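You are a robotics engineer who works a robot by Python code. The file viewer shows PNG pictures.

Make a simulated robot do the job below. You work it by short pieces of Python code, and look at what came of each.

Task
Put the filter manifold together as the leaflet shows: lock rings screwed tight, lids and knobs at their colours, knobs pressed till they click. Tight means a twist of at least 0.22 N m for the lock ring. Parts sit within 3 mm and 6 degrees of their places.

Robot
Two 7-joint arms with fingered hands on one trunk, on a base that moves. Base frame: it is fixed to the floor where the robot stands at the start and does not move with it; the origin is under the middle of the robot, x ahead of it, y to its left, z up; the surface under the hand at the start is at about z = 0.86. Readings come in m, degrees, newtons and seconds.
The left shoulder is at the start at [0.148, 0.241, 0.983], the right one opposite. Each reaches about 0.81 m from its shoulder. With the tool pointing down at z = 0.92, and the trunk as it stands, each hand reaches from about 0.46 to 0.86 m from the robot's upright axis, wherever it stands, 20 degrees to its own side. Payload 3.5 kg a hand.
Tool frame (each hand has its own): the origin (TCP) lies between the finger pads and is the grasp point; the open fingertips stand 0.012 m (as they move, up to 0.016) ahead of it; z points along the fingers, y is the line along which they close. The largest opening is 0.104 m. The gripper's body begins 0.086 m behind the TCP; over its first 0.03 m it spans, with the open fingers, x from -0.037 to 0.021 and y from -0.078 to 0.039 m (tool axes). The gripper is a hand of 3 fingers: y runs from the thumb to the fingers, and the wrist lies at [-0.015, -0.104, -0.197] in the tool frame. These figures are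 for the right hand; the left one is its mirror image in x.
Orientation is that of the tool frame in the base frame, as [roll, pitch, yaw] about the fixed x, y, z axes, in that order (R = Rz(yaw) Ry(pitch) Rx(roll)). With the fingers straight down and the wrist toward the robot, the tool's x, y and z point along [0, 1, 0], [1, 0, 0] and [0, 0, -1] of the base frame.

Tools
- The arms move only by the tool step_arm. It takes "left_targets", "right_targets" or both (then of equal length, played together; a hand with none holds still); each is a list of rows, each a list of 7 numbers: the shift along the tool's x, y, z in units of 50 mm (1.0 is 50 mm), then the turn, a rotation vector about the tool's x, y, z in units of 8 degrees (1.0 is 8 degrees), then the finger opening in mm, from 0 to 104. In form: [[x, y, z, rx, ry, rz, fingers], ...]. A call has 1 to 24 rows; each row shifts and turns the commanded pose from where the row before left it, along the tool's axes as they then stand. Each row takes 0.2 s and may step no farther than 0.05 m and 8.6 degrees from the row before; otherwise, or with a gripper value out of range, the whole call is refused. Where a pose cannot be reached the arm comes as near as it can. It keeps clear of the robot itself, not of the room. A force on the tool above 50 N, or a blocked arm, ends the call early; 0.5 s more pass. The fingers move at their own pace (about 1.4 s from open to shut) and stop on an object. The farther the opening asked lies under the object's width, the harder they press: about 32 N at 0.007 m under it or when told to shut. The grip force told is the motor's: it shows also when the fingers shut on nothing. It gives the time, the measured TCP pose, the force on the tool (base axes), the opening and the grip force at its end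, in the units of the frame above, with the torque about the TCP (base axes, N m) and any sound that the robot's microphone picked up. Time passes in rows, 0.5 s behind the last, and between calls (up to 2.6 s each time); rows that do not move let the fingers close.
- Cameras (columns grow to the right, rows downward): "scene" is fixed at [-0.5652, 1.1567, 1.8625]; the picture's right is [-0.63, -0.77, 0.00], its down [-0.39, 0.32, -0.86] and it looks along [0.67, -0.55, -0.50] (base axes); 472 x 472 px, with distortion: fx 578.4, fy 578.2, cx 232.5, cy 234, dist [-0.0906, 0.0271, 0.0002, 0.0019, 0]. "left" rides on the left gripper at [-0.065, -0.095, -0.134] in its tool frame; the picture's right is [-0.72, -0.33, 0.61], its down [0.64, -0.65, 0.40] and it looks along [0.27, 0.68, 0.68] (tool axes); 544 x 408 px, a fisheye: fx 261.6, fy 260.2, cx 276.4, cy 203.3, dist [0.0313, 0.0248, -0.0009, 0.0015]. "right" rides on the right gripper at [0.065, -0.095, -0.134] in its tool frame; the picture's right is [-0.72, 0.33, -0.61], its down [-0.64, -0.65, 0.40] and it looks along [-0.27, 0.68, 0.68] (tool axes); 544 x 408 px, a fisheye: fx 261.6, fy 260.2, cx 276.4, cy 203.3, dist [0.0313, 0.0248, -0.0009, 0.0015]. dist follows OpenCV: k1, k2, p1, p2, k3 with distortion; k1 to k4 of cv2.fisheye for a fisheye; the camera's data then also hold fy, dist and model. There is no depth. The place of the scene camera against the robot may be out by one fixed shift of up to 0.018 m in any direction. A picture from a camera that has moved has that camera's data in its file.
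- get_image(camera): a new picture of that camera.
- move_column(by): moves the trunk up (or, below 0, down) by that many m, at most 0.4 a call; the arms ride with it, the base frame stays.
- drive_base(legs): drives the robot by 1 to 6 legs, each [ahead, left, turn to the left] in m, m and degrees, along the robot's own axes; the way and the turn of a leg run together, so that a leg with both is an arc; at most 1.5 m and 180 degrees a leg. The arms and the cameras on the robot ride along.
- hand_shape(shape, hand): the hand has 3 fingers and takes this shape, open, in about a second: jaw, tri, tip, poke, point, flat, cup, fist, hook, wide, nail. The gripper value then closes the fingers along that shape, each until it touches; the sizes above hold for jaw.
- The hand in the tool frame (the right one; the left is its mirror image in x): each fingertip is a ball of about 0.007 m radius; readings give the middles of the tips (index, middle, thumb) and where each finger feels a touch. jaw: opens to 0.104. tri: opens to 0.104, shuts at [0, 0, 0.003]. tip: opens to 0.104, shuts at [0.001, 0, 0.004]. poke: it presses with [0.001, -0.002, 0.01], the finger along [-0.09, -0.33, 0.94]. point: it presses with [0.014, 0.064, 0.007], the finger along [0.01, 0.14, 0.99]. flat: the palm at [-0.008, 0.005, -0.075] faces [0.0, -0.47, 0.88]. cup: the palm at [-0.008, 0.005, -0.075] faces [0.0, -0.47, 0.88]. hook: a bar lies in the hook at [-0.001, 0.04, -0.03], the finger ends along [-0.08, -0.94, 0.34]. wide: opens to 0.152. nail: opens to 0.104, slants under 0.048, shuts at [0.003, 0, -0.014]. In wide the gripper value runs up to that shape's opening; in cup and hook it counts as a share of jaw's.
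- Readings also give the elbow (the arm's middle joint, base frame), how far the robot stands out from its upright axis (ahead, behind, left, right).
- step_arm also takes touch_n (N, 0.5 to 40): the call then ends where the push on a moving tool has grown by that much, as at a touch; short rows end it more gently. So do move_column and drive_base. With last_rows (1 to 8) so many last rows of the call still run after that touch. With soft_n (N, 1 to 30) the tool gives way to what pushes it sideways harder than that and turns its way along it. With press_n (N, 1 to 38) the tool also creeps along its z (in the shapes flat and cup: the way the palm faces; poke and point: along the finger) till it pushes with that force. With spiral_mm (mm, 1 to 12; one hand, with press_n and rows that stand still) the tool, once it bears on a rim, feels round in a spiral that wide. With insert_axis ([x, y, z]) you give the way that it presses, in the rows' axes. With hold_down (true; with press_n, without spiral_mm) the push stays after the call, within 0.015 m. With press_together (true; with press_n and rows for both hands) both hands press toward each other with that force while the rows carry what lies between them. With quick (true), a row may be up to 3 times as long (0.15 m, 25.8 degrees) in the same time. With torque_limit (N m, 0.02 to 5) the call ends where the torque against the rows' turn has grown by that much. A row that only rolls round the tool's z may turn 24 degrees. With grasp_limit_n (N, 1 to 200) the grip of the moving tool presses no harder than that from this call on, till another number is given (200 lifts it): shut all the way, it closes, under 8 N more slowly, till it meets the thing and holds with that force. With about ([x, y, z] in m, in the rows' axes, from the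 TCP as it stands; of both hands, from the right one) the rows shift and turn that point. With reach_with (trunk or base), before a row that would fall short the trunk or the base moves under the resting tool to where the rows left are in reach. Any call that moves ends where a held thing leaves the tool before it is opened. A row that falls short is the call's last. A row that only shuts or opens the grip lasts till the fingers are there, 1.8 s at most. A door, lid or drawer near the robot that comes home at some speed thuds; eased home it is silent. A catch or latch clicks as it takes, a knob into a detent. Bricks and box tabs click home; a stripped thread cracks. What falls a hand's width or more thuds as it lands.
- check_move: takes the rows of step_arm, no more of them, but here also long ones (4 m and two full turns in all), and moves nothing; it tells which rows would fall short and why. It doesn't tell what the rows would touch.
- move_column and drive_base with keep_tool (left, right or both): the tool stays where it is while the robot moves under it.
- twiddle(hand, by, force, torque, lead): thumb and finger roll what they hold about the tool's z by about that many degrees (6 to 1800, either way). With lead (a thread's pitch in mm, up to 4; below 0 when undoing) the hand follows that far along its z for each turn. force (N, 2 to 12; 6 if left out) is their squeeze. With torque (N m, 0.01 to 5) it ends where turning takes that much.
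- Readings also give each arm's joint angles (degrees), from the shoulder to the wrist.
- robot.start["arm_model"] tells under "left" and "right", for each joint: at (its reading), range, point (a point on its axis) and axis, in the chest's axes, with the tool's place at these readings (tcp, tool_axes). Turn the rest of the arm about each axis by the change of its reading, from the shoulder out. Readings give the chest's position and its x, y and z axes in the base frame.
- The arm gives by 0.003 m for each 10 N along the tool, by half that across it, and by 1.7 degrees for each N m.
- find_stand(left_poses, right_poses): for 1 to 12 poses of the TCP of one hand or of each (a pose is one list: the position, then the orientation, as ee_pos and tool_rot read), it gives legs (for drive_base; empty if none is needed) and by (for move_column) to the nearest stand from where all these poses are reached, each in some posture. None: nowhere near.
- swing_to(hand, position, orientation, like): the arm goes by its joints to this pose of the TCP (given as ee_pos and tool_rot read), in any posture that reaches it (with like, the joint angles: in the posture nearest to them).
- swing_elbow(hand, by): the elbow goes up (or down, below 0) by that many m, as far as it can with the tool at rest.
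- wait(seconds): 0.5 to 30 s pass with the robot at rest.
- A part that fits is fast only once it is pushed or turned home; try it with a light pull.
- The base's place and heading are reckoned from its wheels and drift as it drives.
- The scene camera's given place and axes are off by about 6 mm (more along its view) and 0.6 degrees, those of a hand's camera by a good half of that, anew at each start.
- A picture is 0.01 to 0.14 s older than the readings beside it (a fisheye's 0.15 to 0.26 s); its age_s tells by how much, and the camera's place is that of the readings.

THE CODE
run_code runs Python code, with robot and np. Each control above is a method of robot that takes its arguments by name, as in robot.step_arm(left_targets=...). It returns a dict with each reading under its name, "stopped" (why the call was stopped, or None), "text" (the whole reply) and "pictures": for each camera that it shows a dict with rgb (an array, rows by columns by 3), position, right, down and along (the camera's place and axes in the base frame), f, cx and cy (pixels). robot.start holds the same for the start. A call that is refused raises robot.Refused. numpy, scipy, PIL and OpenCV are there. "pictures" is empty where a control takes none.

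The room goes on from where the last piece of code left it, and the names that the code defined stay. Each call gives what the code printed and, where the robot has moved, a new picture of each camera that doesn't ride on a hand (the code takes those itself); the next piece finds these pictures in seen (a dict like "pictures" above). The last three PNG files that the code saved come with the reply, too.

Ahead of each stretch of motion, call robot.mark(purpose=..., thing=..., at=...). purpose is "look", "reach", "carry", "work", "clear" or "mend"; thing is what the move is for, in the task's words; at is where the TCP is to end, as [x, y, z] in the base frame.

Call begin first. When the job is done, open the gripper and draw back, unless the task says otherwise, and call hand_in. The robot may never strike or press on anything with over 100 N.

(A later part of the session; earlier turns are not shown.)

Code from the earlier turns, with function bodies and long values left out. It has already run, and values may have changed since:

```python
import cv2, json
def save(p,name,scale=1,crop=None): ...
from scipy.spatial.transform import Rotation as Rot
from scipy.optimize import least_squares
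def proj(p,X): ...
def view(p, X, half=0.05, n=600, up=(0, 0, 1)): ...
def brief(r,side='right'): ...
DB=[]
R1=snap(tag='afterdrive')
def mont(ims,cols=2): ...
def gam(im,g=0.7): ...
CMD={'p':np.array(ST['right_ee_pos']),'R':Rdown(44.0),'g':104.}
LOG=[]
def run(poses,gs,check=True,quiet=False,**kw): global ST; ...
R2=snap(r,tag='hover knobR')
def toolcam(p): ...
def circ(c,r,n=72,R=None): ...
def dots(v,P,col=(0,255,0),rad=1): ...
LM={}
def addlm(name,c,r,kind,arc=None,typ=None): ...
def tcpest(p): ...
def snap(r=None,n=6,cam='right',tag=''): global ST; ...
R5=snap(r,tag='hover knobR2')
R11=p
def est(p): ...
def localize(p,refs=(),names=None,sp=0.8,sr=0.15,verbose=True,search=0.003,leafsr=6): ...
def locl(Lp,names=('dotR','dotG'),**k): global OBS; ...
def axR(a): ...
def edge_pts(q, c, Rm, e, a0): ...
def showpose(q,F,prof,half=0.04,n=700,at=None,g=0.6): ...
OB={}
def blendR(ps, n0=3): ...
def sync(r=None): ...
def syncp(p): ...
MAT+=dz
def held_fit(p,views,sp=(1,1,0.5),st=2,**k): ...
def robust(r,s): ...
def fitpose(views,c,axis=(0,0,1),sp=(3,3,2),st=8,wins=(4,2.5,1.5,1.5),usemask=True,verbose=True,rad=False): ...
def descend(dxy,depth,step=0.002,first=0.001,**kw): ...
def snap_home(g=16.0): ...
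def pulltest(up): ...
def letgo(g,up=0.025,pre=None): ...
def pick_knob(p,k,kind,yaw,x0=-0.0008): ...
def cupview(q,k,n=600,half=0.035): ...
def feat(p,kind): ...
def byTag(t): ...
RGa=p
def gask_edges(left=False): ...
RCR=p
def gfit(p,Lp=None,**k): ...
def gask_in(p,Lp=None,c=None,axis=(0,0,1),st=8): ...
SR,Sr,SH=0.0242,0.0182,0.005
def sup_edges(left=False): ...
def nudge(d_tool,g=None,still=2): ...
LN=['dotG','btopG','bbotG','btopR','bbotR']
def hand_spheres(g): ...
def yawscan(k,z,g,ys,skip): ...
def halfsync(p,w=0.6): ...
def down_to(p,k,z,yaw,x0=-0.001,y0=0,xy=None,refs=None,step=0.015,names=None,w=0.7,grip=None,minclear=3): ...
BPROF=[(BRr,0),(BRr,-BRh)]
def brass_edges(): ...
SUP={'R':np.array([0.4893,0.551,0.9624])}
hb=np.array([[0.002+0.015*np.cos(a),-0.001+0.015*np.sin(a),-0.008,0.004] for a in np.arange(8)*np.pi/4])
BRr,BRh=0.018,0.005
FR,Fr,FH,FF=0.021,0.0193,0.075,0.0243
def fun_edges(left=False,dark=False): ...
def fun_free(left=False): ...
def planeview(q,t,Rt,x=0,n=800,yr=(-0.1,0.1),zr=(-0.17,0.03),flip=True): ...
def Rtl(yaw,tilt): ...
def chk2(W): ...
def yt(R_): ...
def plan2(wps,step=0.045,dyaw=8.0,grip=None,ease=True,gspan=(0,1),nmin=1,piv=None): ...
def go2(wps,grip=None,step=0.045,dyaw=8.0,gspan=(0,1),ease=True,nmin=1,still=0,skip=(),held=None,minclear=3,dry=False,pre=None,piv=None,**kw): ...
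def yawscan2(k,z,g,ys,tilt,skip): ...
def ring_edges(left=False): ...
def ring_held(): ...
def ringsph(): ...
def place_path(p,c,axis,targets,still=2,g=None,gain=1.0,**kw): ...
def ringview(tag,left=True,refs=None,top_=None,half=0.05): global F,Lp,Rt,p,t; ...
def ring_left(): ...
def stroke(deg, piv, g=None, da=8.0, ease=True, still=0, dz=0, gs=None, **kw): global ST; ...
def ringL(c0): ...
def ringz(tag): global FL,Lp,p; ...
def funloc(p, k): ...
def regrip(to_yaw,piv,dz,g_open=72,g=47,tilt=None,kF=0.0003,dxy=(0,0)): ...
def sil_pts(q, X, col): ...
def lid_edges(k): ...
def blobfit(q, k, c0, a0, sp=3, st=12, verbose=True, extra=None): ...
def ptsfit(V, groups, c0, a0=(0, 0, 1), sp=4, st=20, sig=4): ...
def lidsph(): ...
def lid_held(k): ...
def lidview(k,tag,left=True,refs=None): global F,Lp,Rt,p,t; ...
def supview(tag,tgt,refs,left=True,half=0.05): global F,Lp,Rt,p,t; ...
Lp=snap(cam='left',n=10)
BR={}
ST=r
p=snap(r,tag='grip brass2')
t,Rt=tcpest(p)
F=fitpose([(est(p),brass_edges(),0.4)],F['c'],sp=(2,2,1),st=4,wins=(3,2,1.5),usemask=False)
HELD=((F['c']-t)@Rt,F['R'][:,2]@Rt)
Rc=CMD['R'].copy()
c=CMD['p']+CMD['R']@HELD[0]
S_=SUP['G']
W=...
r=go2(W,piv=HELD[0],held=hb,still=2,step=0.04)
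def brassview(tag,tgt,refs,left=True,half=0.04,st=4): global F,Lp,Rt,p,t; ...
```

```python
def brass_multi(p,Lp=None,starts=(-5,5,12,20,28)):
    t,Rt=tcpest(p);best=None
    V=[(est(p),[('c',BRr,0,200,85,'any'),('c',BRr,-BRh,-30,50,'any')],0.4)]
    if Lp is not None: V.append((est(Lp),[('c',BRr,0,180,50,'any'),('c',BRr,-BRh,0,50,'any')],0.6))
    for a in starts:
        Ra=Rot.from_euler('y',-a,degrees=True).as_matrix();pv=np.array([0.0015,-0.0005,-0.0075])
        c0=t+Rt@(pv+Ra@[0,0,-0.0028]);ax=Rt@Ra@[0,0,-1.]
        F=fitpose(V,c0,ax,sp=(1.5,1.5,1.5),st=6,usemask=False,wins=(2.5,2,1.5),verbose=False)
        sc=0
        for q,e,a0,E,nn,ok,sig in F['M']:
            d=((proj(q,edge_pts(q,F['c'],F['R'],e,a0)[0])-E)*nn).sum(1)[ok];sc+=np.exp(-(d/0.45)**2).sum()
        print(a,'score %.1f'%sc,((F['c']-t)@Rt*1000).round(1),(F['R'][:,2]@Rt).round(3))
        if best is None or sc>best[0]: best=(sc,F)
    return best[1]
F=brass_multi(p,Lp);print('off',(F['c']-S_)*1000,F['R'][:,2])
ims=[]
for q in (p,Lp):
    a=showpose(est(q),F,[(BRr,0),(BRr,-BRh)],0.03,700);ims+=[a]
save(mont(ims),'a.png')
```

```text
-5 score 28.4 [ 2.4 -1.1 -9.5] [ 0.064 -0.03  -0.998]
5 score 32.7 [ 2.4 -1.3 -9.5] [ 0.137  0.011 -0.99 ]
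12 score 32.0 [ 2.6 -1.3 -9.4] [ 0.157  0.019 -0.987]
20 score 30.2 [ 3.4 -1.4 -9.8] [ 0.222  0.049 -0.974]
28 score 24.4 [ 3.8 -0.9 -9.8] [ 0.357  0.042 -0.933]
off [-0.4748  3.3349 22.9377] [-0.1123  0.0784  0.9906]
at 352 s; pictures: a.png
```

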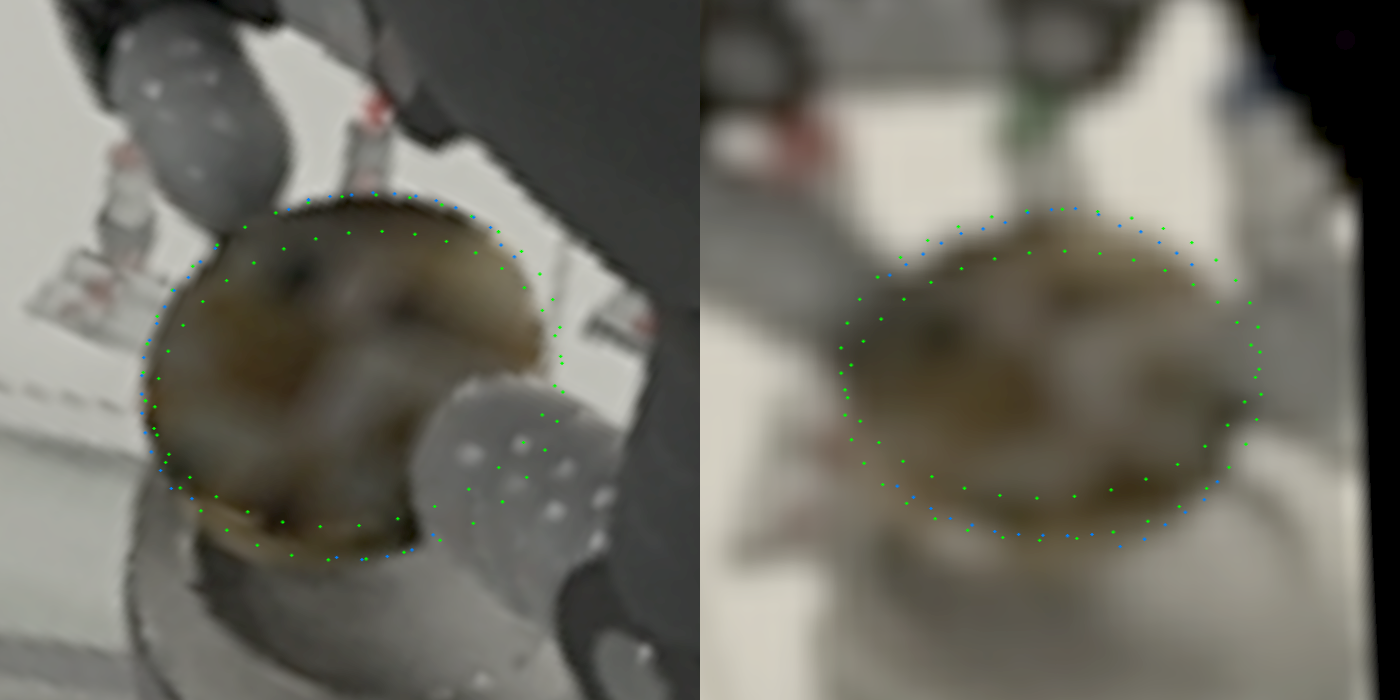

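```python
def gridview(q,X,half,n=800,g=0.55):
    v=view(q,X,half,n);im=gam(v,g).copy()
    for i in range(0,n,50):
        for j in range(0,n,50): cv2.circle(im,(i,j),1,(255,255,0),-1)
        cv2.putText(im,str(i),(i,12),0,0.4,(0,0,255),1);cv2.putText(im,str(i),(0,i),0,0.4,(0,0,255),1)
    return v,im
V,im=gridview(toolcam(p),[0.002,-0.001,-0.008],0.026)
V2,im2=gridview(toolcam(DB[75]),[0.002,-0.001,-0.008],0.026)
save(mont([im,im2]),'a.png')
```

```text
at 352 s; pictures: a.png
```

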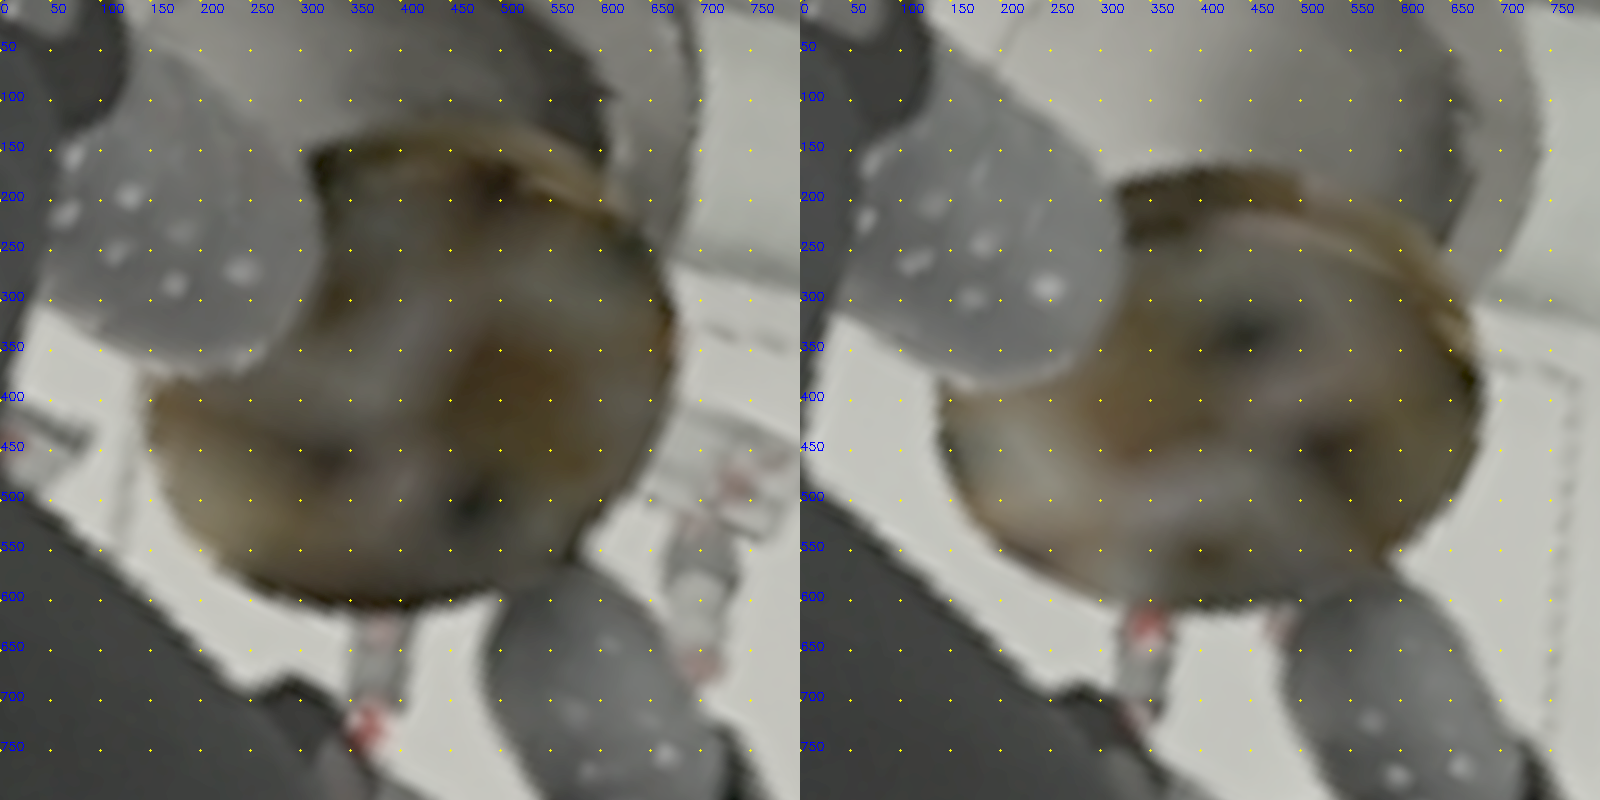

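```python
tp1=[(143,400),(148,450),(170,510),(210,562),(270,598),(350,613),(430,610),(490,597),(590,530),(630,480),(662,410),(675,340)]
bt1=[(320,148),(380,128),(450,118),(520,130),(580,165)]
tp2=[(137,400),(143,460),(175,520),(230,570),(300,603),(380,614),(460,610),(600,548),(650,495),(680,430)]
bt2=[(320,185),(380,168),(450,163),(520,175),(590,205),(640,255)]
for rr in (0.0175,0.018):
  for V_,a_,b_2 in ((V,tp1,bt1),(V2,tp2,bt2)):
    Fq=ptsfit(V_,[(rr,0,a_),(rr,-BRh,b_2)],[0.002,-0.001,-0.010],(0.15,0,-1),sp=3,st=20)
Fq=ptsfit(V,[(0.0177,0,tp1),(0.0177,-BRh,bt1)],[0.002,-0.001,-0.010],(0.15,0,-1),sp=3,st=20)
F=dict(c=t+Rt@Fq['c'],R=axR(Rt@Fq['R'][:,2]))
print('off',(F['c']-S_)*1000,F['R'][:,2])
save(mont([showpose(est(q),F,[(BRr,0),(BRr,-BRh)],0.03,700) for q in (p,Lp)]),'a.png')
```

```text
c [ 0.0036 -0.0015 -0.0094] axis [ 0.2718  0.0179 -0.9622] tilt 164.2 rms 0.69 sd [0.4 0.5 0.8 1.2 1. ]
c [ 0.0028 -0.0005 -0.0108] axis [ 0.0567  0.0535 -0.997 ] tilt 175.5 rms 0.58 sd [0.4 0.6 0.8 1.  0.9]
c [ 0.0022  0.0009 -0.0063] axis [ 0.2742  0.0239 -0.9614] tilt 164.0 rms 0.73 sd [0.4 0.5 0.8 1.2 1. ]
c [ 0.0013  0.0018 -0.0077] axis [ 0.0568  0.0567 -0.9968] tilt 175.4 rms 0.62 sd [0.4 0.6 0.8 1.  0.9]
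c [ 0.003  -0.0005 -0.0082] axis [ 0.2728  0.0203 -0.9619] tilt 164.1 rms 0.69 sd [0.4 0.5 0.8 1.2 1. ]
off [-0.6073  4.2748 21.6455] [-0.225   0.1537  0.9621]
at 352 s; pictures: a.png
```

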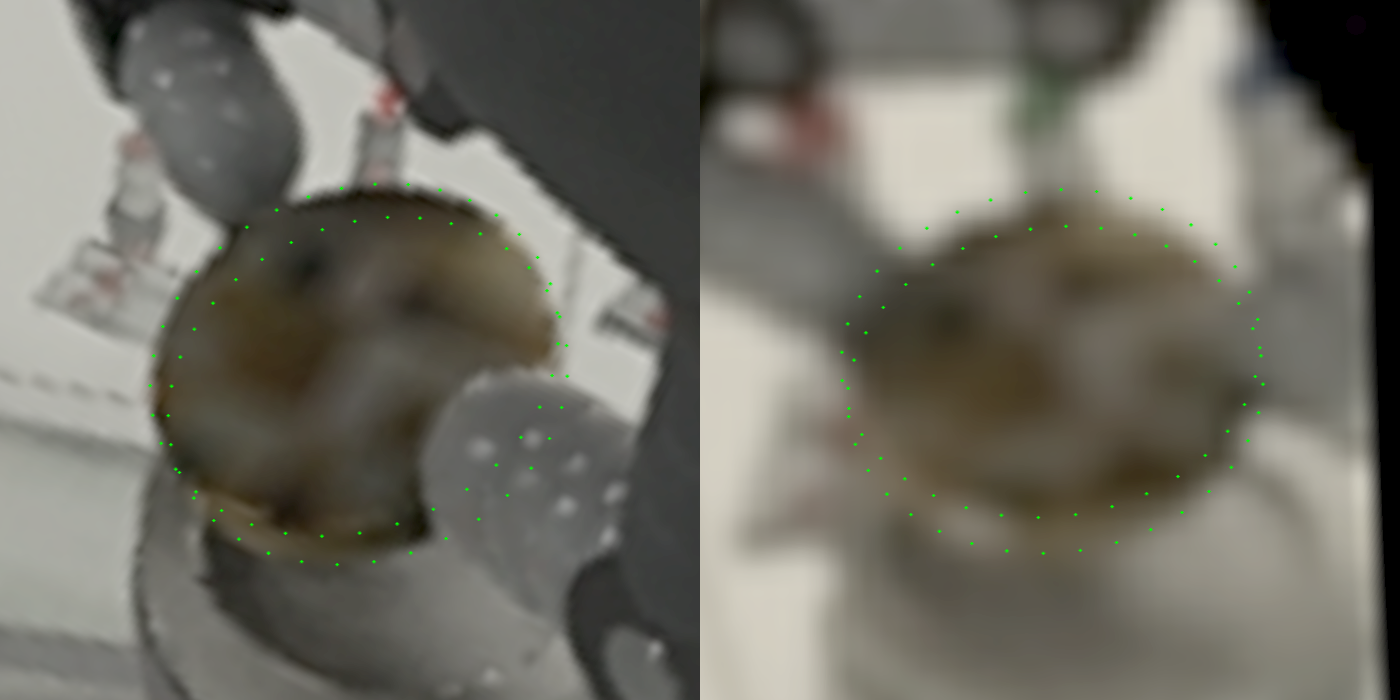

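```python
Fq['c']=np.array([0.0032,-0.0009,-0.0088]);HELD=(Fq['c'],Fq['R'][:,2]);c=t+Rt@HELD[0];ax_=Rt@HELD[1]
r=place_path(p,c,ax_,[(np.r_[c[:2]+u*(S_[:2]-c[:2]),z],u) for z,u in ((c[2]-0.001,0.3),(c[2]-0.003,0.7),(c[2]-0.006,1),(S_[2]+0.0115,1))],still=2)
brassview('brass near G',S_,[R11,R1,RCR],st=3)
V,im=gridview(est(p),F['c'],0.028);save(im,'b.png')
```

```text
stopped: None | t 353.1 | pos [0.5266, 0.4275, 0.9621] rot [178.9, -15.9, 150.2] F [-0.1, -0.2, -0.5] M [0.02, 0.01, -0.02] w 0.0289 gf 2.6
   meas-cmd mm [-0.9 -0.1 -0.6] {'right_mean force': [0.32, -0.34, -0.52], 'right_touch': [[-0.0016, 0.0156, -0.0075], None, [0.0009, -0.0186, -0.0074]]}
loc right 178 [ 0.61  0.16  0.53 -0.08  0.09  0.02] sd [0.07 0.08 0.15 0.04 0.03 0.03] [('dotG', 0.4), ('btopR', 0.9), ('bbotR', 0.6), ('btopG', 1.9), ('bbotG', 1.6)] [(12, 0.3), (38, 0.2)]
loc left 179 [ 0.08  0.18 -0.41 -0.05  0.02  0.08] sd [0.54 0.75 0.68 0.06 0.06 0.07] [('dotG', 0.2), ('btopG', 0.7), ('bbotG', 0.6), ('btopR', 0.4), ('bbotR', 0.4)] [(21, 0.1)]
fit c [0.525  0.4279 0.9721] axis [-0.0435  0.0989  0.9941] tilt 6.2 dr 0.00 sd [0.34 0.57 0.9  1.62 1.96] [(20, 0.55), (12, 0.08)]
[0.5272 0.4277 0.9626] [ 4.5634 -0.7739 -8.5597] [ 0.3565  0.0801 -0.9308] off [-2.6425 -3.0413  9.3631]
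at 353 s; pictures: scene, a.png, b.png
```

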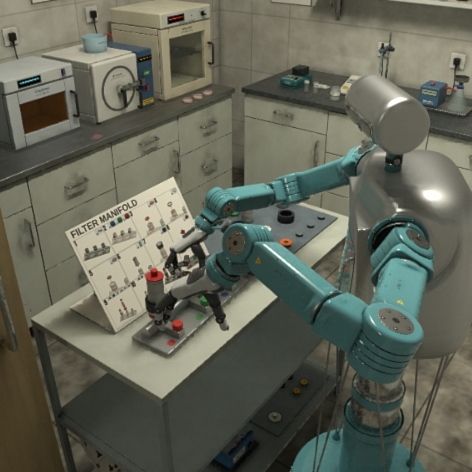

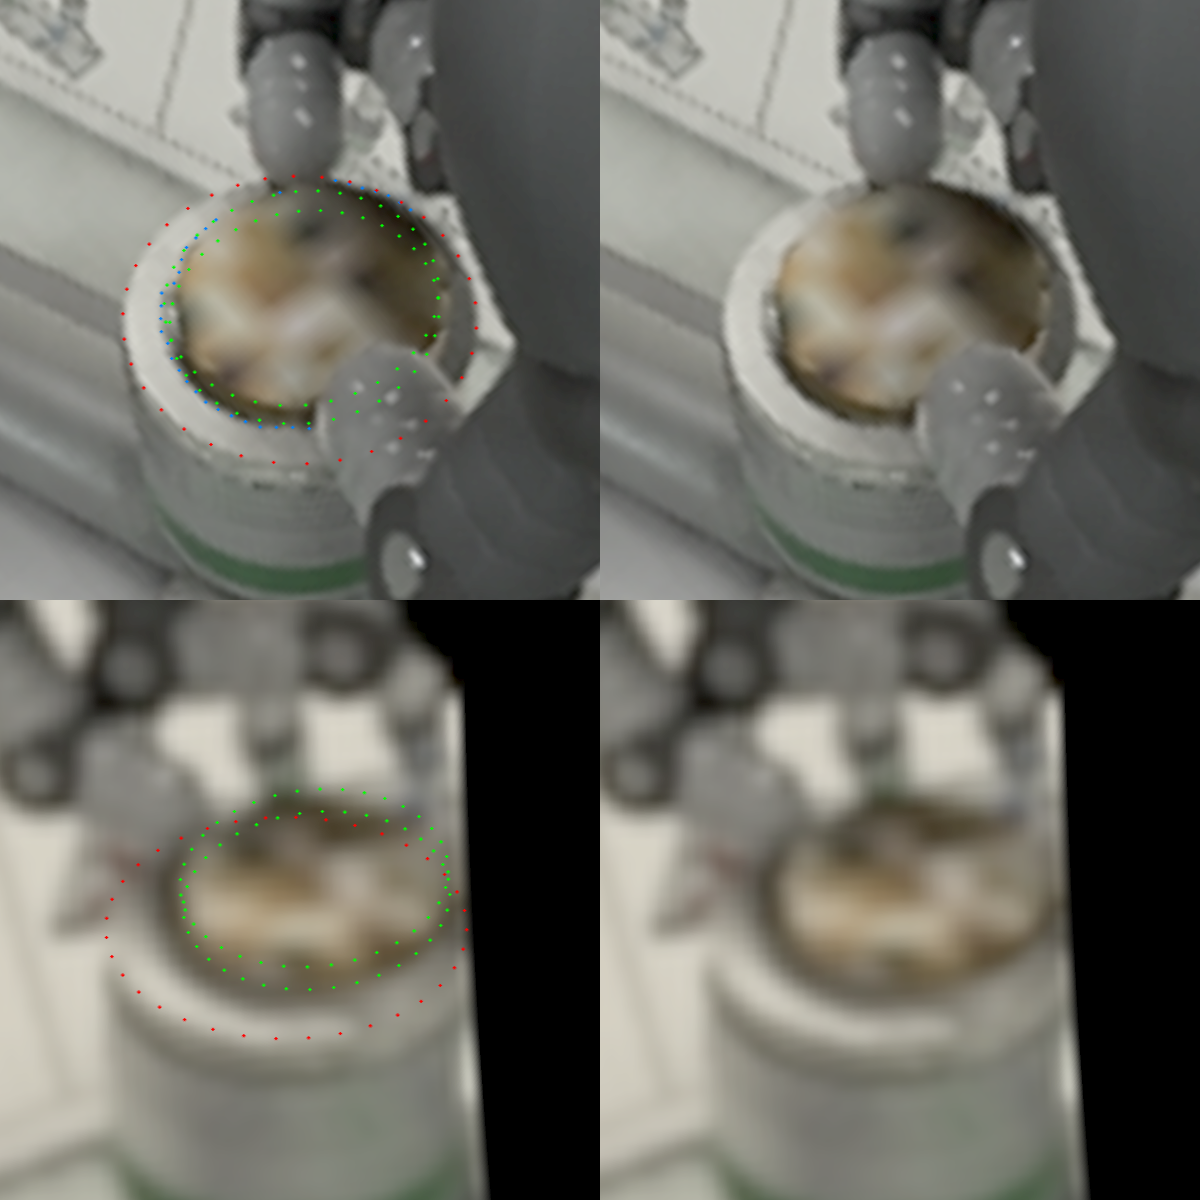

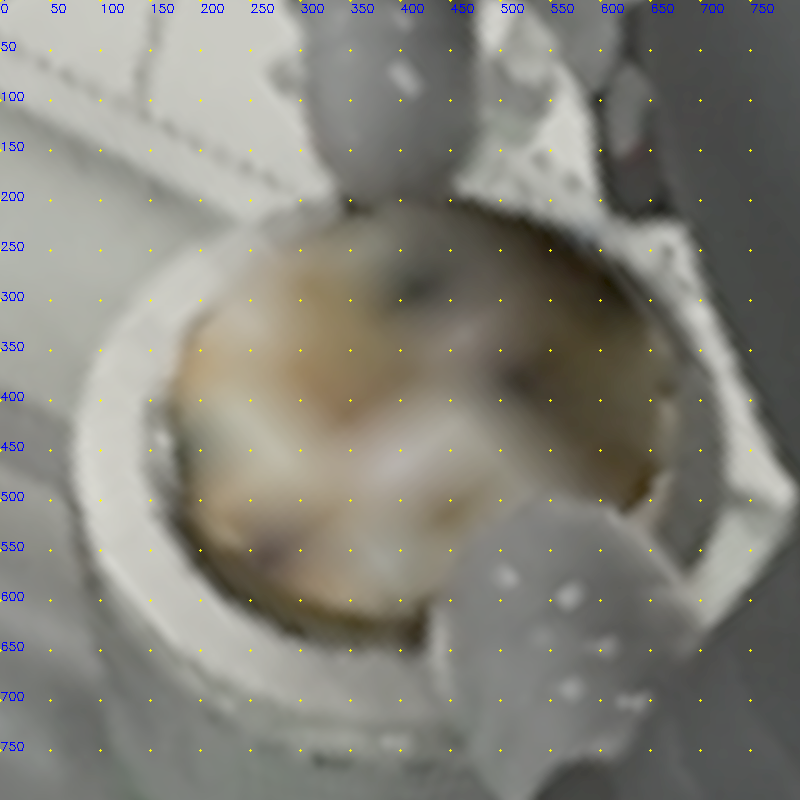

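```python
tp=[(168,410),(178,350),(215,295),(275,248),(345,216),(460,200),(520,212),(580,240),(635,295),(668,370),(668,440),(650,495)]
bt=[(190,560),(235,608),(295,640),(360,652),(415,648)]
Fq=ptsfit(V,[(0.0176,0,tp),(0.0176,-BRh,bt)],t+Rt@HELD[0],(0,0,1),sp=1.0,st=20)
print('off',(Fq['c']-S_)*1000,'in tool',(Fq['c']-t)@Rt*1000,Fq['R'][:,2]@Rt)
F=Fq
ims=[]
for q in (p,Lp):
    a=showpose(est(q),F,[(BRr,0),(BRr,-BRh)],0.032,700);dots(a,circ(S_,SR,36),(255,0,0));dots(a,circ(S_,0.0182,36),(255,0,255));ims.append(a)
save(mont(ims),'a.png')
```

```text
c [0.525  0.4264 0.9736] axis [-0.0955  0.0407  0.9946] tilt 6.0 rms 1.25 sd [0.3 0.3 0.6 1.2 1.1]
off [-2.6493 -4.5374 10.83  ] in tool [  4.2564  -2.0476 -10.1949] [ 0.3722  0.0037 -0.9282]
at 353 s; pictures: a.png
```

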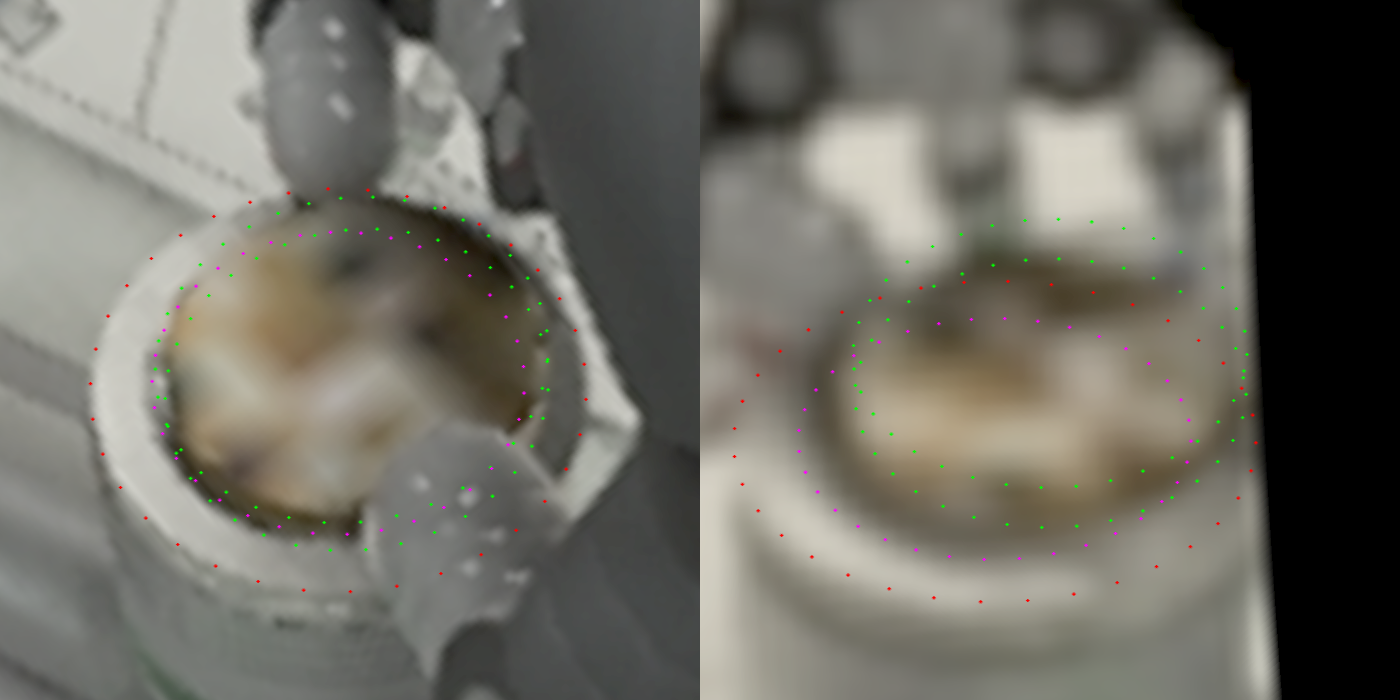

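```python
def ptsfit2(groups,c0,a0=(0,0,1),sp=4,st=20):
    # groups: (view,r,h,pixels,sigma)
    c0=np.array(c0);R0_=axR(a0)
    def pose_(x): return c0+x[:3]/1000,Rot.from_rotvec(np.radians([x[3],x[4],0])).as_matrix()@R0_
    def res(x):
        c,Rm=pose_(x);o=[]
        for V_,r_,h,P,sig in groups:
            uv=proj(V_,circ(c+h*Rm[:,2],r_,1440,Rm));P=np.array(P,float);j=np.linalg.norm(P[:,None]-uv[None],axis=2).argmin(1)
            tn=uv[(j+1)%1440]-uv[j-1];tn/=np.linalg.norm(tn,axis=1)[:,None];d=P-uv[j];o.append((d[:,0]*tn[:,1]-d[:,1]*tn[:,0])/sig)
        return np.r_[np.concatenate(o),x[:3]/sp,x[3:]/st]
    s=least_squares(res,np.zeros(5),jac='3-point');c,Rm=pose_(s.x)
    print('c',c,'axis',Rm[:,2],'tilt %.1f'%np.degrees(np.arccos(Rm[2,2])),'rms',np.sqrt(np.mean(s.fun**2)).round(2),'sd',np.sqrt(np.diag(np.linalg.inv(s.jac.T@s.jac))).round(1));return dict(c=c,R=Rm)
VL=view(est(Lp),F['c'],0.032,700)
lt=[(250,283),(300,262),(360,255),(420,262),(470,278),(135,390)];lb=[(300,537),(360,533),(420,517),(470,485)]
F=ptsfit2([(V,0.0176,0,tp,5),(V,0.0176,-BRh,bt,5),(VL,0.0176,0,lt,7),(VL,0.0176,-BRh,lb,9)],F['c'])
print('off',(F['c']-S_)*1000,'in tool',(F['c']-t)@Rt*1000,F['R'][:,2]@Rt)
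ims=[]
for q in (p,Lp):
    a=showpose(est(q),F,[(BRr,0),(BRr,-BRh)],0.032,700);dots(a,circ(S_,SR,36),(255,0,0));ims.append(a)
save(mont(ims),'a.png')
```

```text
c [0.5262 0.4276 0.9709] axis [-0.0666 -0.0105  0.9977] tilt 3.9 rms 1.44 sd [0.2 0.2 0.4 1.2 1. ]
off [-1.3868 -3.3035  8.2114] in tool [ 3.0742 -0.3903 -7.7805] [ 0.3244 -0.0261 -0.9456]
at 353 s; pictures: a.png
```

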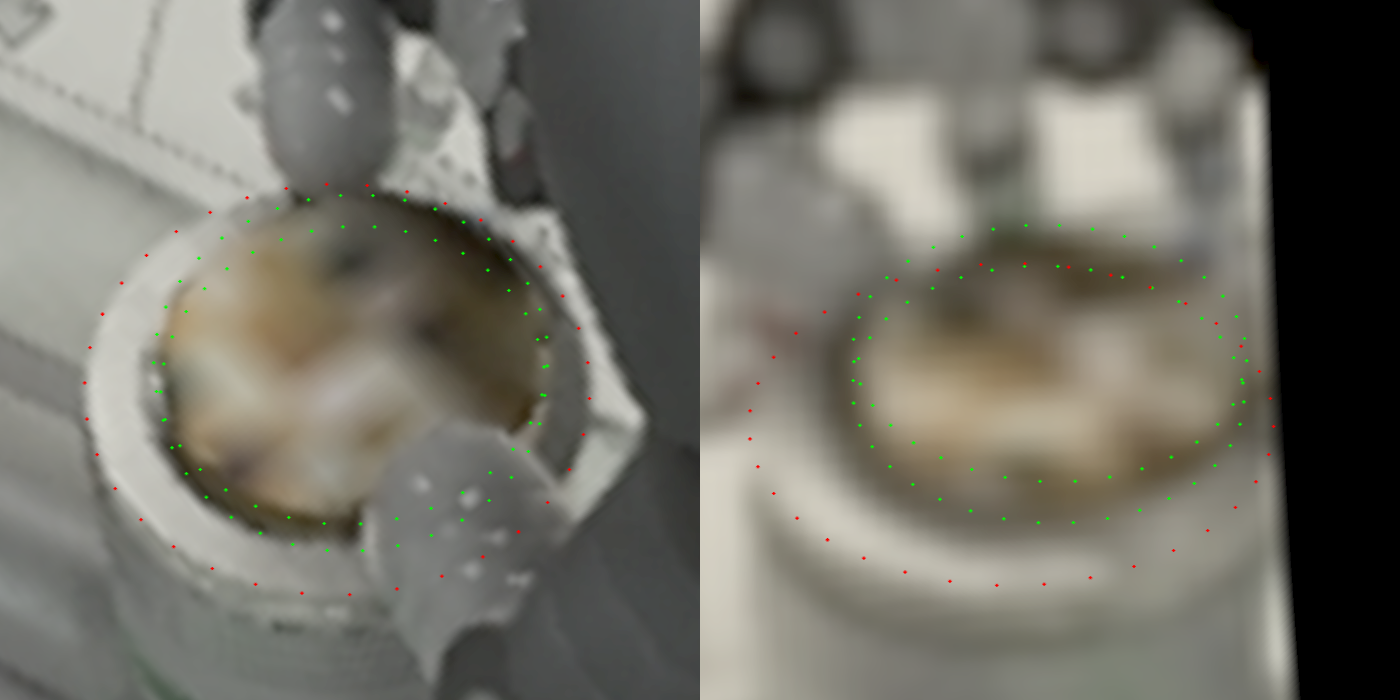

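```python
HELD=((F['c']-t)@Rt,F['R'][:,2]@Rt)
c=CMD['p']+[0.0012,0.0029,-0.0005];Rc=CMD['R'].copy()
r=run([(c,Rc)]*3,[0.]*3,check=False)
p=snap(ST,tag='brass near G2');localize(p,[R11,R1,RCR]);t,Rt=tcpest(p);Lp=snap(cam='left',n=10);locl(Lp,LN)
F=dict(c=t+Rt@HELD[0],R=axR(Rt@HELD[1]));print('off',(F['c']-S_)*1000)
ims=[]
for q in (p,Lp):
    a=showpose(est(q),F,[(BRr,0),(BRr,-BRh)],0.032,700);dots(a,circ(S_,SR,36),(255,0,0));ims.append(a)
save(mont(ims),'a.png')
```

```text
stopped: None | t 353.8 | pos [0.5289, 0.4309, 0.9641] rot [178.9, -15.9, 150.2] F [-0.7, -0.2, -0.4] M [-0.02, -0.02, -0.04] w 0.0289 gf 2.4
   meas-cmd mm [0.2 0.4 1.9] {'right_mean force': [0.12, -0.28, -0.07], 'right_touch': [[-0.0018, 0.0165, -0.0081], None, [0.0012, -0.0189, -0.007]]}
loc right 180 [-0.87  0.12 -1.41 -0.1   0.05  0.08] sd [0.07 0.08 0.15 0.04 0.03 0.03] [('dotG', 0.5), ('btopR', 0.8), ('bbotR', 0.7), ('btopG', 1.7), ('bbotG', 1.6)] [(11, 0.3), (37, 0.2)]
loc left 181 [-0.04  0.46 -0.61 -0.03  0.01  0.06] sd [0.53 0.76 0.69 0.06 0.07 0.07] [('dotG', 0.3), ('btopG', 0.7), ('bbotG', 0.5), ('btopR', 0.4), ('bbotR', 0.3)] [(21, 0.2)]
off [-0.5671  0.065   8.2761]
at 354 s; pictures: scene, a.png
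```

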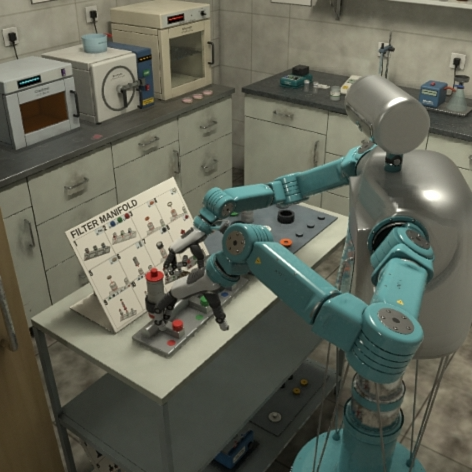

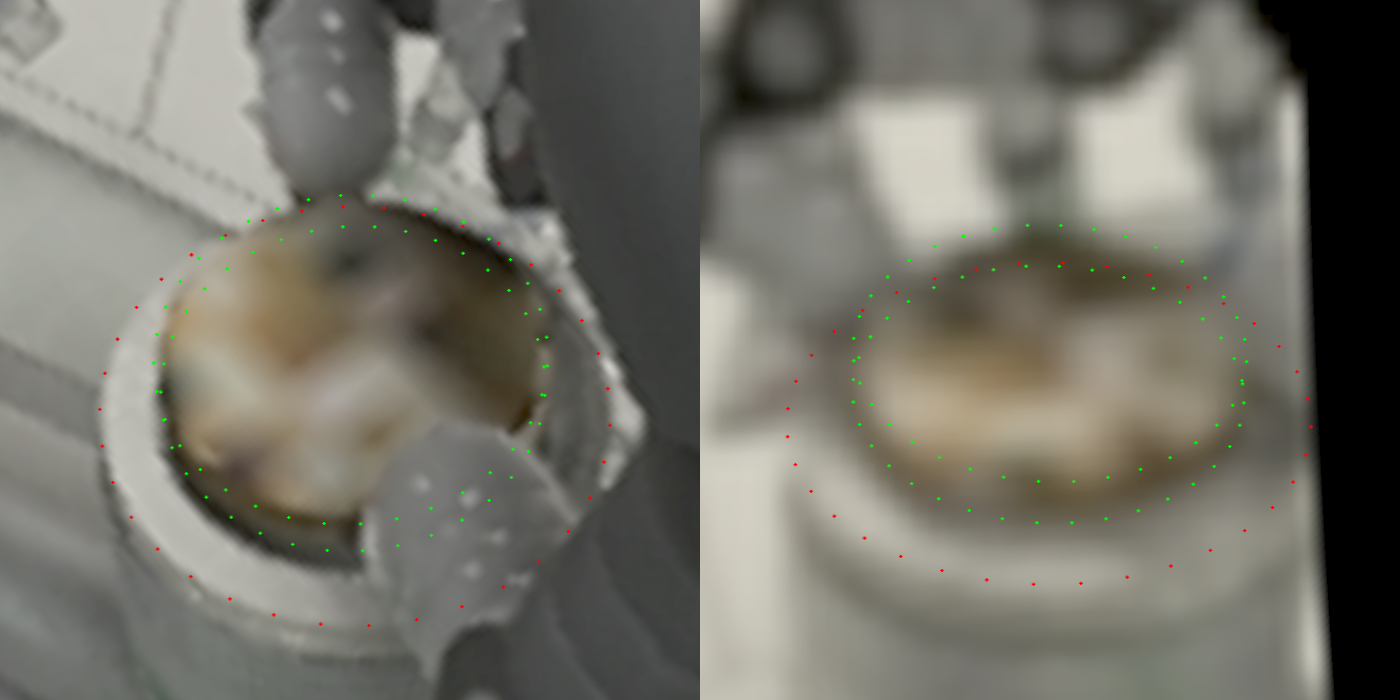

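```python
r=descend((0.0003,0.0),0.007,step=0.0015,touch_n=2.2)
p=snap(ST,tag='brass at G');localize(p,[R11,R1,RCR]);t,Rt=tcpest(p);Lp=snap(cam='left',n=10);locl(Lp,LN)
F=dict(c=t+Rt@HELD[0],R=axR(Rt@HELD[1]));print('off',(F['c']-S_)*1000)
ims=[]
for q in (p,Lp):
    a=showpose(est(q),F,[(BRr,0),(BRr,-BRh)],0.032,700);dots(a,circ(S_,SR,36),(255,0,0));ims.append(a)
save(mont(ims),'a.png')
```

```text
stopped: None | t 355.1 | pos [0.5292, 0.4301, 0.9551] rot [178.9, -15.9, 150.2] F [0.7, -1.2, 1.7] M [-0.02, 0.0, -0.01] w 0.0289 gf 2.8
   meas-cmd mm [ 0.2 -0.4 -0.1] {'right_touch': [[0.0013, 0.0177, -0.0086], None, [0.0016, -0.02, -0.0075]]}
sunk 9.0
loc right 182 [-1.01 -0.26  2.6  -0.04 -0.01  0.02] sd [0.07 0.08 0.15 0.04 0.03 0.03] [('dotG', 0.4), ('btopR', 0.5), ('bbotR', 0.7), ('btopG', 1.8), ('bbotG', 1.6)] [(12, 0.4), (38, 0.2)]
loc left 183 [ 0.17  0.26 -0.43 -0.04  0.02  0.05] sd [0.53 0.74 0.68 0.06 0.06 0.06] [('dotG', 0.2), ('btopG', 0.6), ('bbotG', 0.4), ('btopR', 0.5), ('bbotR', 0.4)] [(21, 0.1)]
off [-0.4226 -1.1275  3.2781]
at 355 s; pictures: scene, a.png
```

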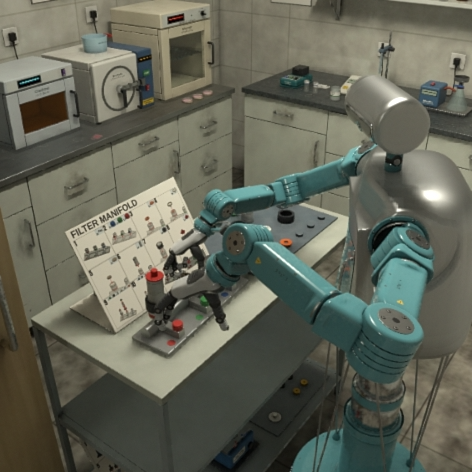

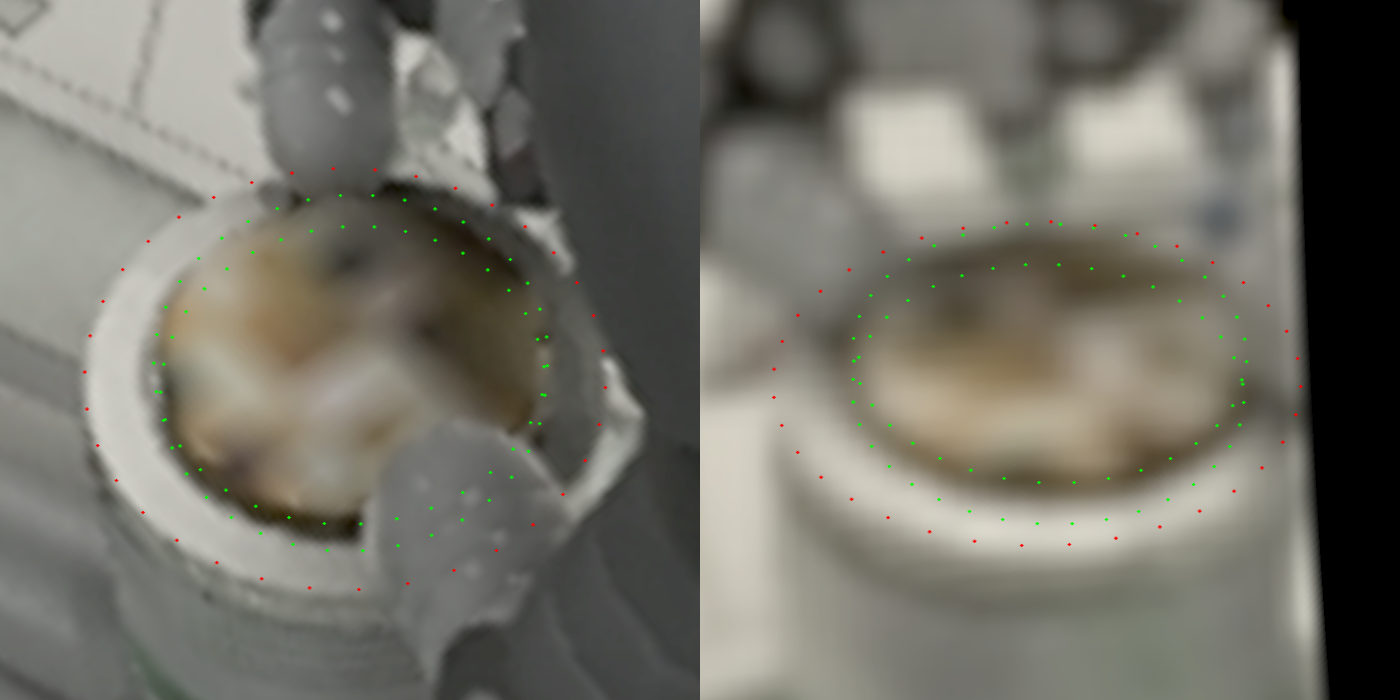

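```python
robot.mark(purpose='clear',thing='brass disc',at=[0.529,0.430,0.985])
c=CMD['p'].copy();Rc=CMD['R'].copy()
ps=[(c+[0,0,0.001],Rc),(c+[0,0,0.002],Rc),(c+[0,0,0.004],Rc),(c+[0,0,0.014],Rc),(c+[0,0,0.032],Rc),(c+[0,0,0.034],Rc),(c+[0,0,0.034],Rc)]
r=run(ps,[36.,41.,43.,44.,44.,44.,44.],check=False,grasp_limit_n=200)
p=snap(ST,tag='brass G free');localize(p,[R11,R1,RCR],sp=1.2);Lp=snap(cam='left',n=10);locl(Lp,LN)
ims=[]
for q in (p,Lp):
    a=showpose(est(q),dict(c=S_+[0,0,0.002],R=np.eye(3)),[(BRr,0)],0.032,600);dots(a,circ(S_,SR,36),(255,0,0));ims+=[a,gam(view(est(q),S_,0.032,600),0.6)]
ims+=[gam(view(est(DB[79]),SUP['R'],0.032,600),0.6),gam(view(est(DB[80]),SUP['R'],0.032,600),0.6)]
save(mont([ims[i] for i in (0,1,4,2,3,5)],3),'a.png')
```

```text
stopped: None | t 356.5 | pos [0.5282, 0.4289, 0.9891] rot [179.0, -15.7, 150.2] F [0.3, 0.1, -0.2] M [-0.01, -0.02, 0.01] w 0.0428 gf 0.0
   meas-cmd mm [-0.8 -1.6 -0.1] {}
loc right 184 [ 1.01  2.08 -1.91  0.18  0.07  0.02] sd [0.08 0.08 0.17 0.04 0.04 0.03] [('dotG', 0.2), ('btopR', 0.6), ('bbotR', 0.7), ('btopG', 1.7), ('bbotG', 1.4)] [(9, 0.3), (32, 0.2)]
loc left 185 [-0.09  0.4  -0.35 -0.05  0.01  0.06] sd [0.51 0.74 0.64 0.06 0.06 0.06] [('dotG', 0.3), ('btopG', 0.7), ('bbotG', 0.5), ('btopR', 0.4), ('bbotR', 0.3)] [(26, 0.1)]
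at 357 s; pictures: scene, a.png
```

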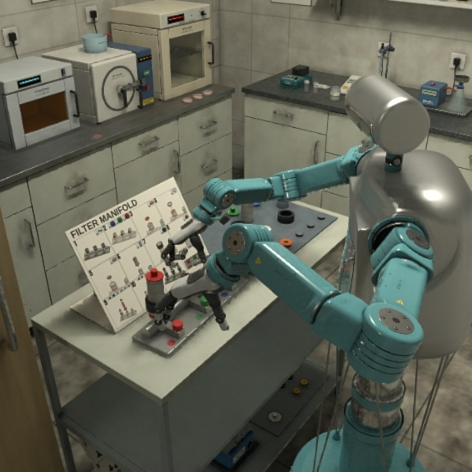

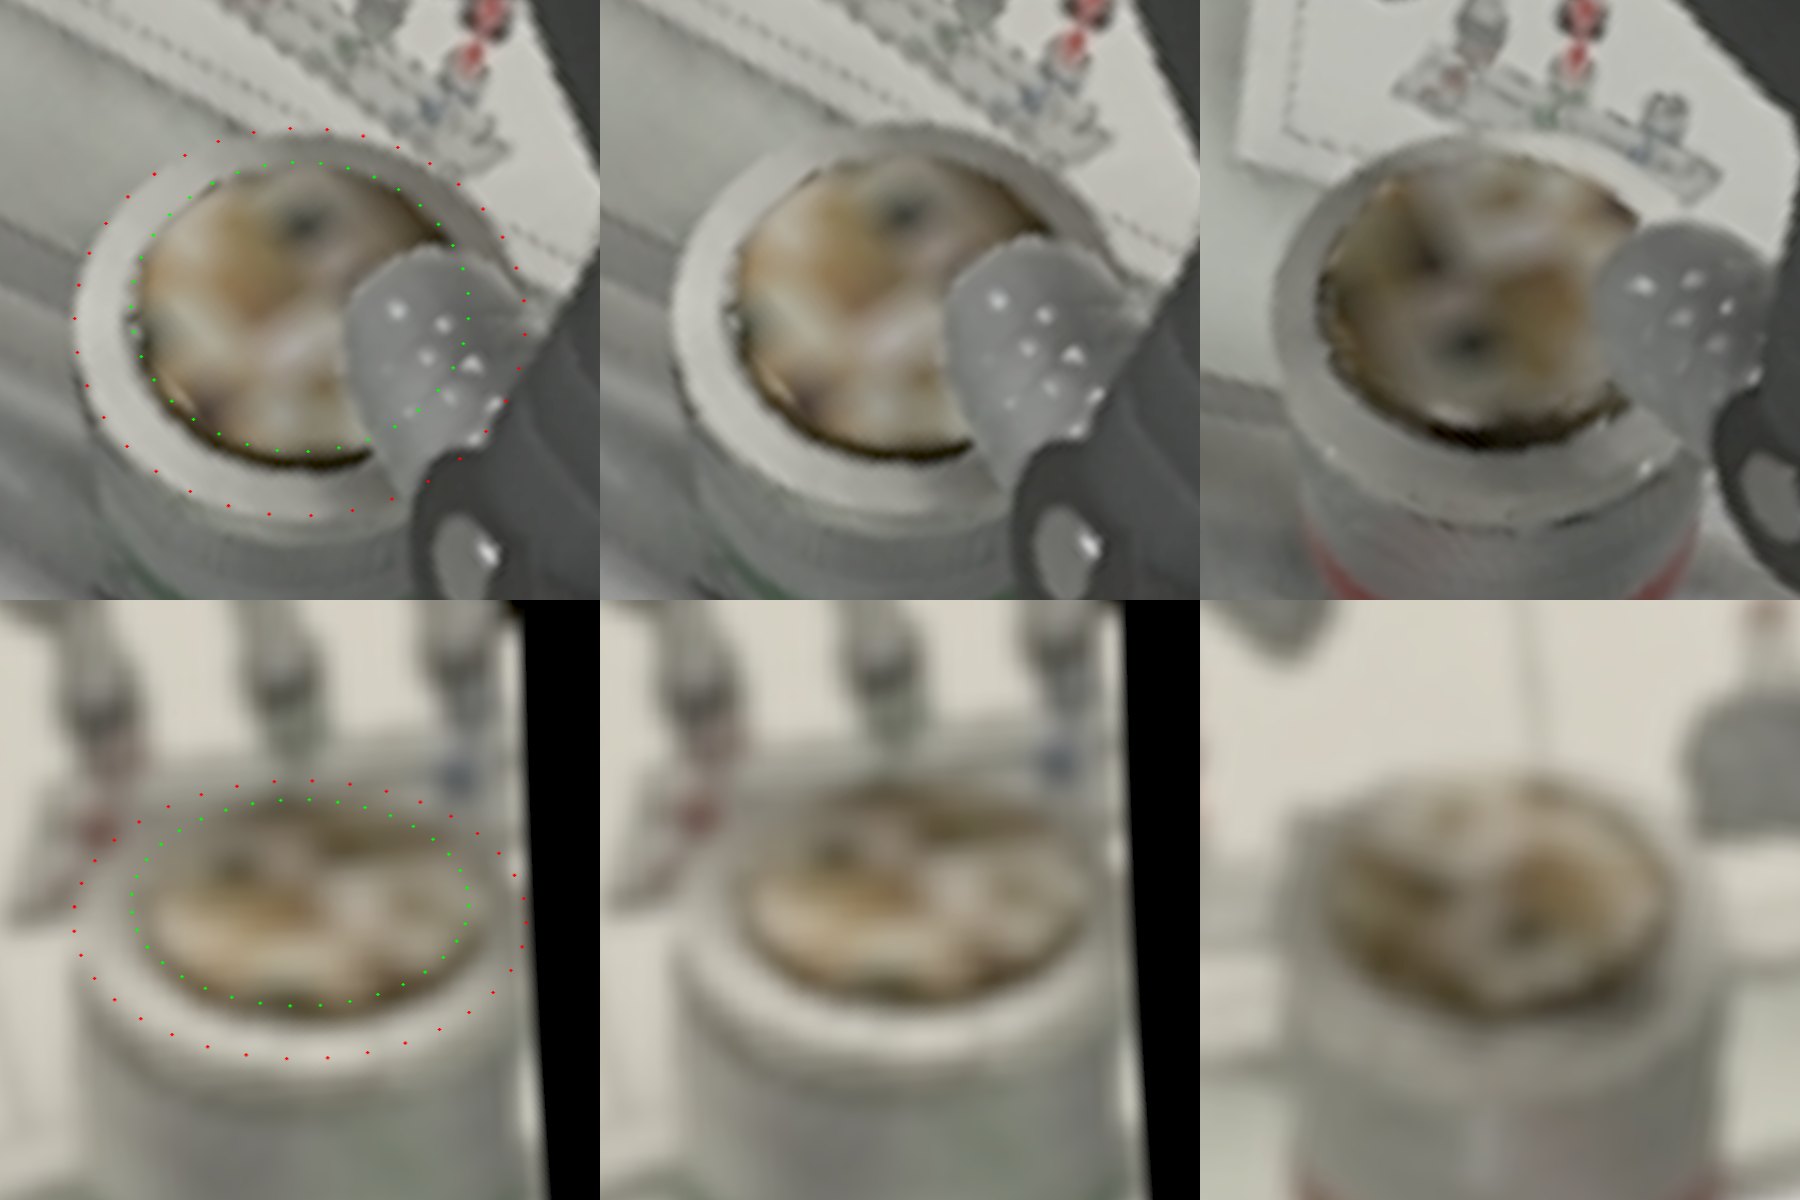

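```python
OB['cupG'][4]=0.965;SHAPE='jaw'
yawscan2(BR['fun2'],0.9175,58,range(-10,61,10),0,['fun2'])
addlm('fun2',np.r_[BR['fun2'][:2],0.941],0.0193,'dark',(180,110),'fun');LM['fun2']['alive']=False
print(r['right_joint angles'])
```

```text
-10 {} | ok
0 {} | ok
10 {} | ok
20 {} | ok
30 {} | ok
40 {} | ok
50 {} | ok
60 {} | ok
[58.1, 30.5, -54.7, 96.9, 47.7, -66.9, 42.3]
at 357 s; pictures: scene
```

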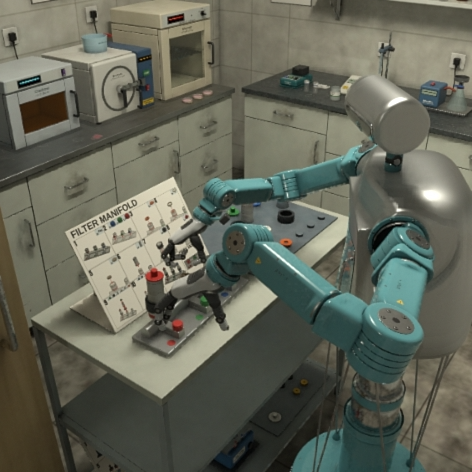

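```python
robot.mark(purpose='reach',thing='funnel',at=[0.794,-0.022,0.9175])
r=robot.hand_shape(shape='jaw',hand='right');ST=r;LOG.append(r['text']);SHAPE='jaw';CMD['g']=104.;brief(r)
sync(r);f_=BR['fun2'];pf=np.array([-0.002,0.001,0])
W=[(0.56,0.36,1.01,55,12),(0.70,0.11,1.015,35,3),(f_[0]-0.01,f_[1]+0.012,0.995,25,0),(f_[0],f_[1],0.978,25,0),(f_[0],f_[1],0.966,25,0)]
r=go2(W,grip=60,gspan=(0,0.7),still=2,minclear=8,piv=pf)
p=snap(r,tag='hover fun2');localize(p,[R5,R2,RGa]);t,Rt=tcpest(p)
F=fitpose([(est(p),fun_edges()+[('c',Fr,FH,180,80,'lum',-1)],0.35)],np.r_[f_[:2],MAT],sp=(3,3,0.2),st=0.2,wins=(5,3,2,1.5));print(t,(F['c']-t)@Rt*1000)
save(showpose(est(p),F,[(FR,0.0665),(FF,0),(FR,FH)],0.06,700,at=F['c']+[0,0,0.04])['rgb'],'a.png')
```

```text
stopped: None | t 357.4 | pos [0.5281, 0.429, 0.9888] rot [179.0, -15.8, 150.2] F [-0.3, -0.3, 0.7] M [0.01, -0.02, -0.02] w 0.0947 gf 0.0
rows 14 clearance {'fun2': (18.2, 13, 0)}
stopped: None | t 360.8 | pos [0.7918, -0.0226, 0.9644] rot [179.8, 0.1, 114.9] F [0.5, 0.3, -0.1] M [0.0, 0.01, 0.0] w 0.0607 gf 0.2
   meas-cmd mm [-0.7 -2.  -1.6] {'right_mean force': [0.67, -0.39, -0.19]}
loc right 186 [-0.59  1.18  0.24  0.03  0.07  0.13] sd [0.24 0.25 0.3  0.14 0.15 0.09] [('sup3', 0.4), ('ring2', 0.5)] []
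fit c [ 0.7948 -0.0227  0.866 ] axis [-0.0018 -0.0014  1.    ] tilt 0.1 dr 0.00 sd [0.15 0.11 0.19 0.13 0.13] [(33, 0.17), (26, 0.19), (23, 0.19), (20, 0.16), (17, 0.5)]
[ 0.7912 -0.0214  0.9646] [-2.5734  2.5027 98.6162]
at 361 s; pictures: scene, a.png
```

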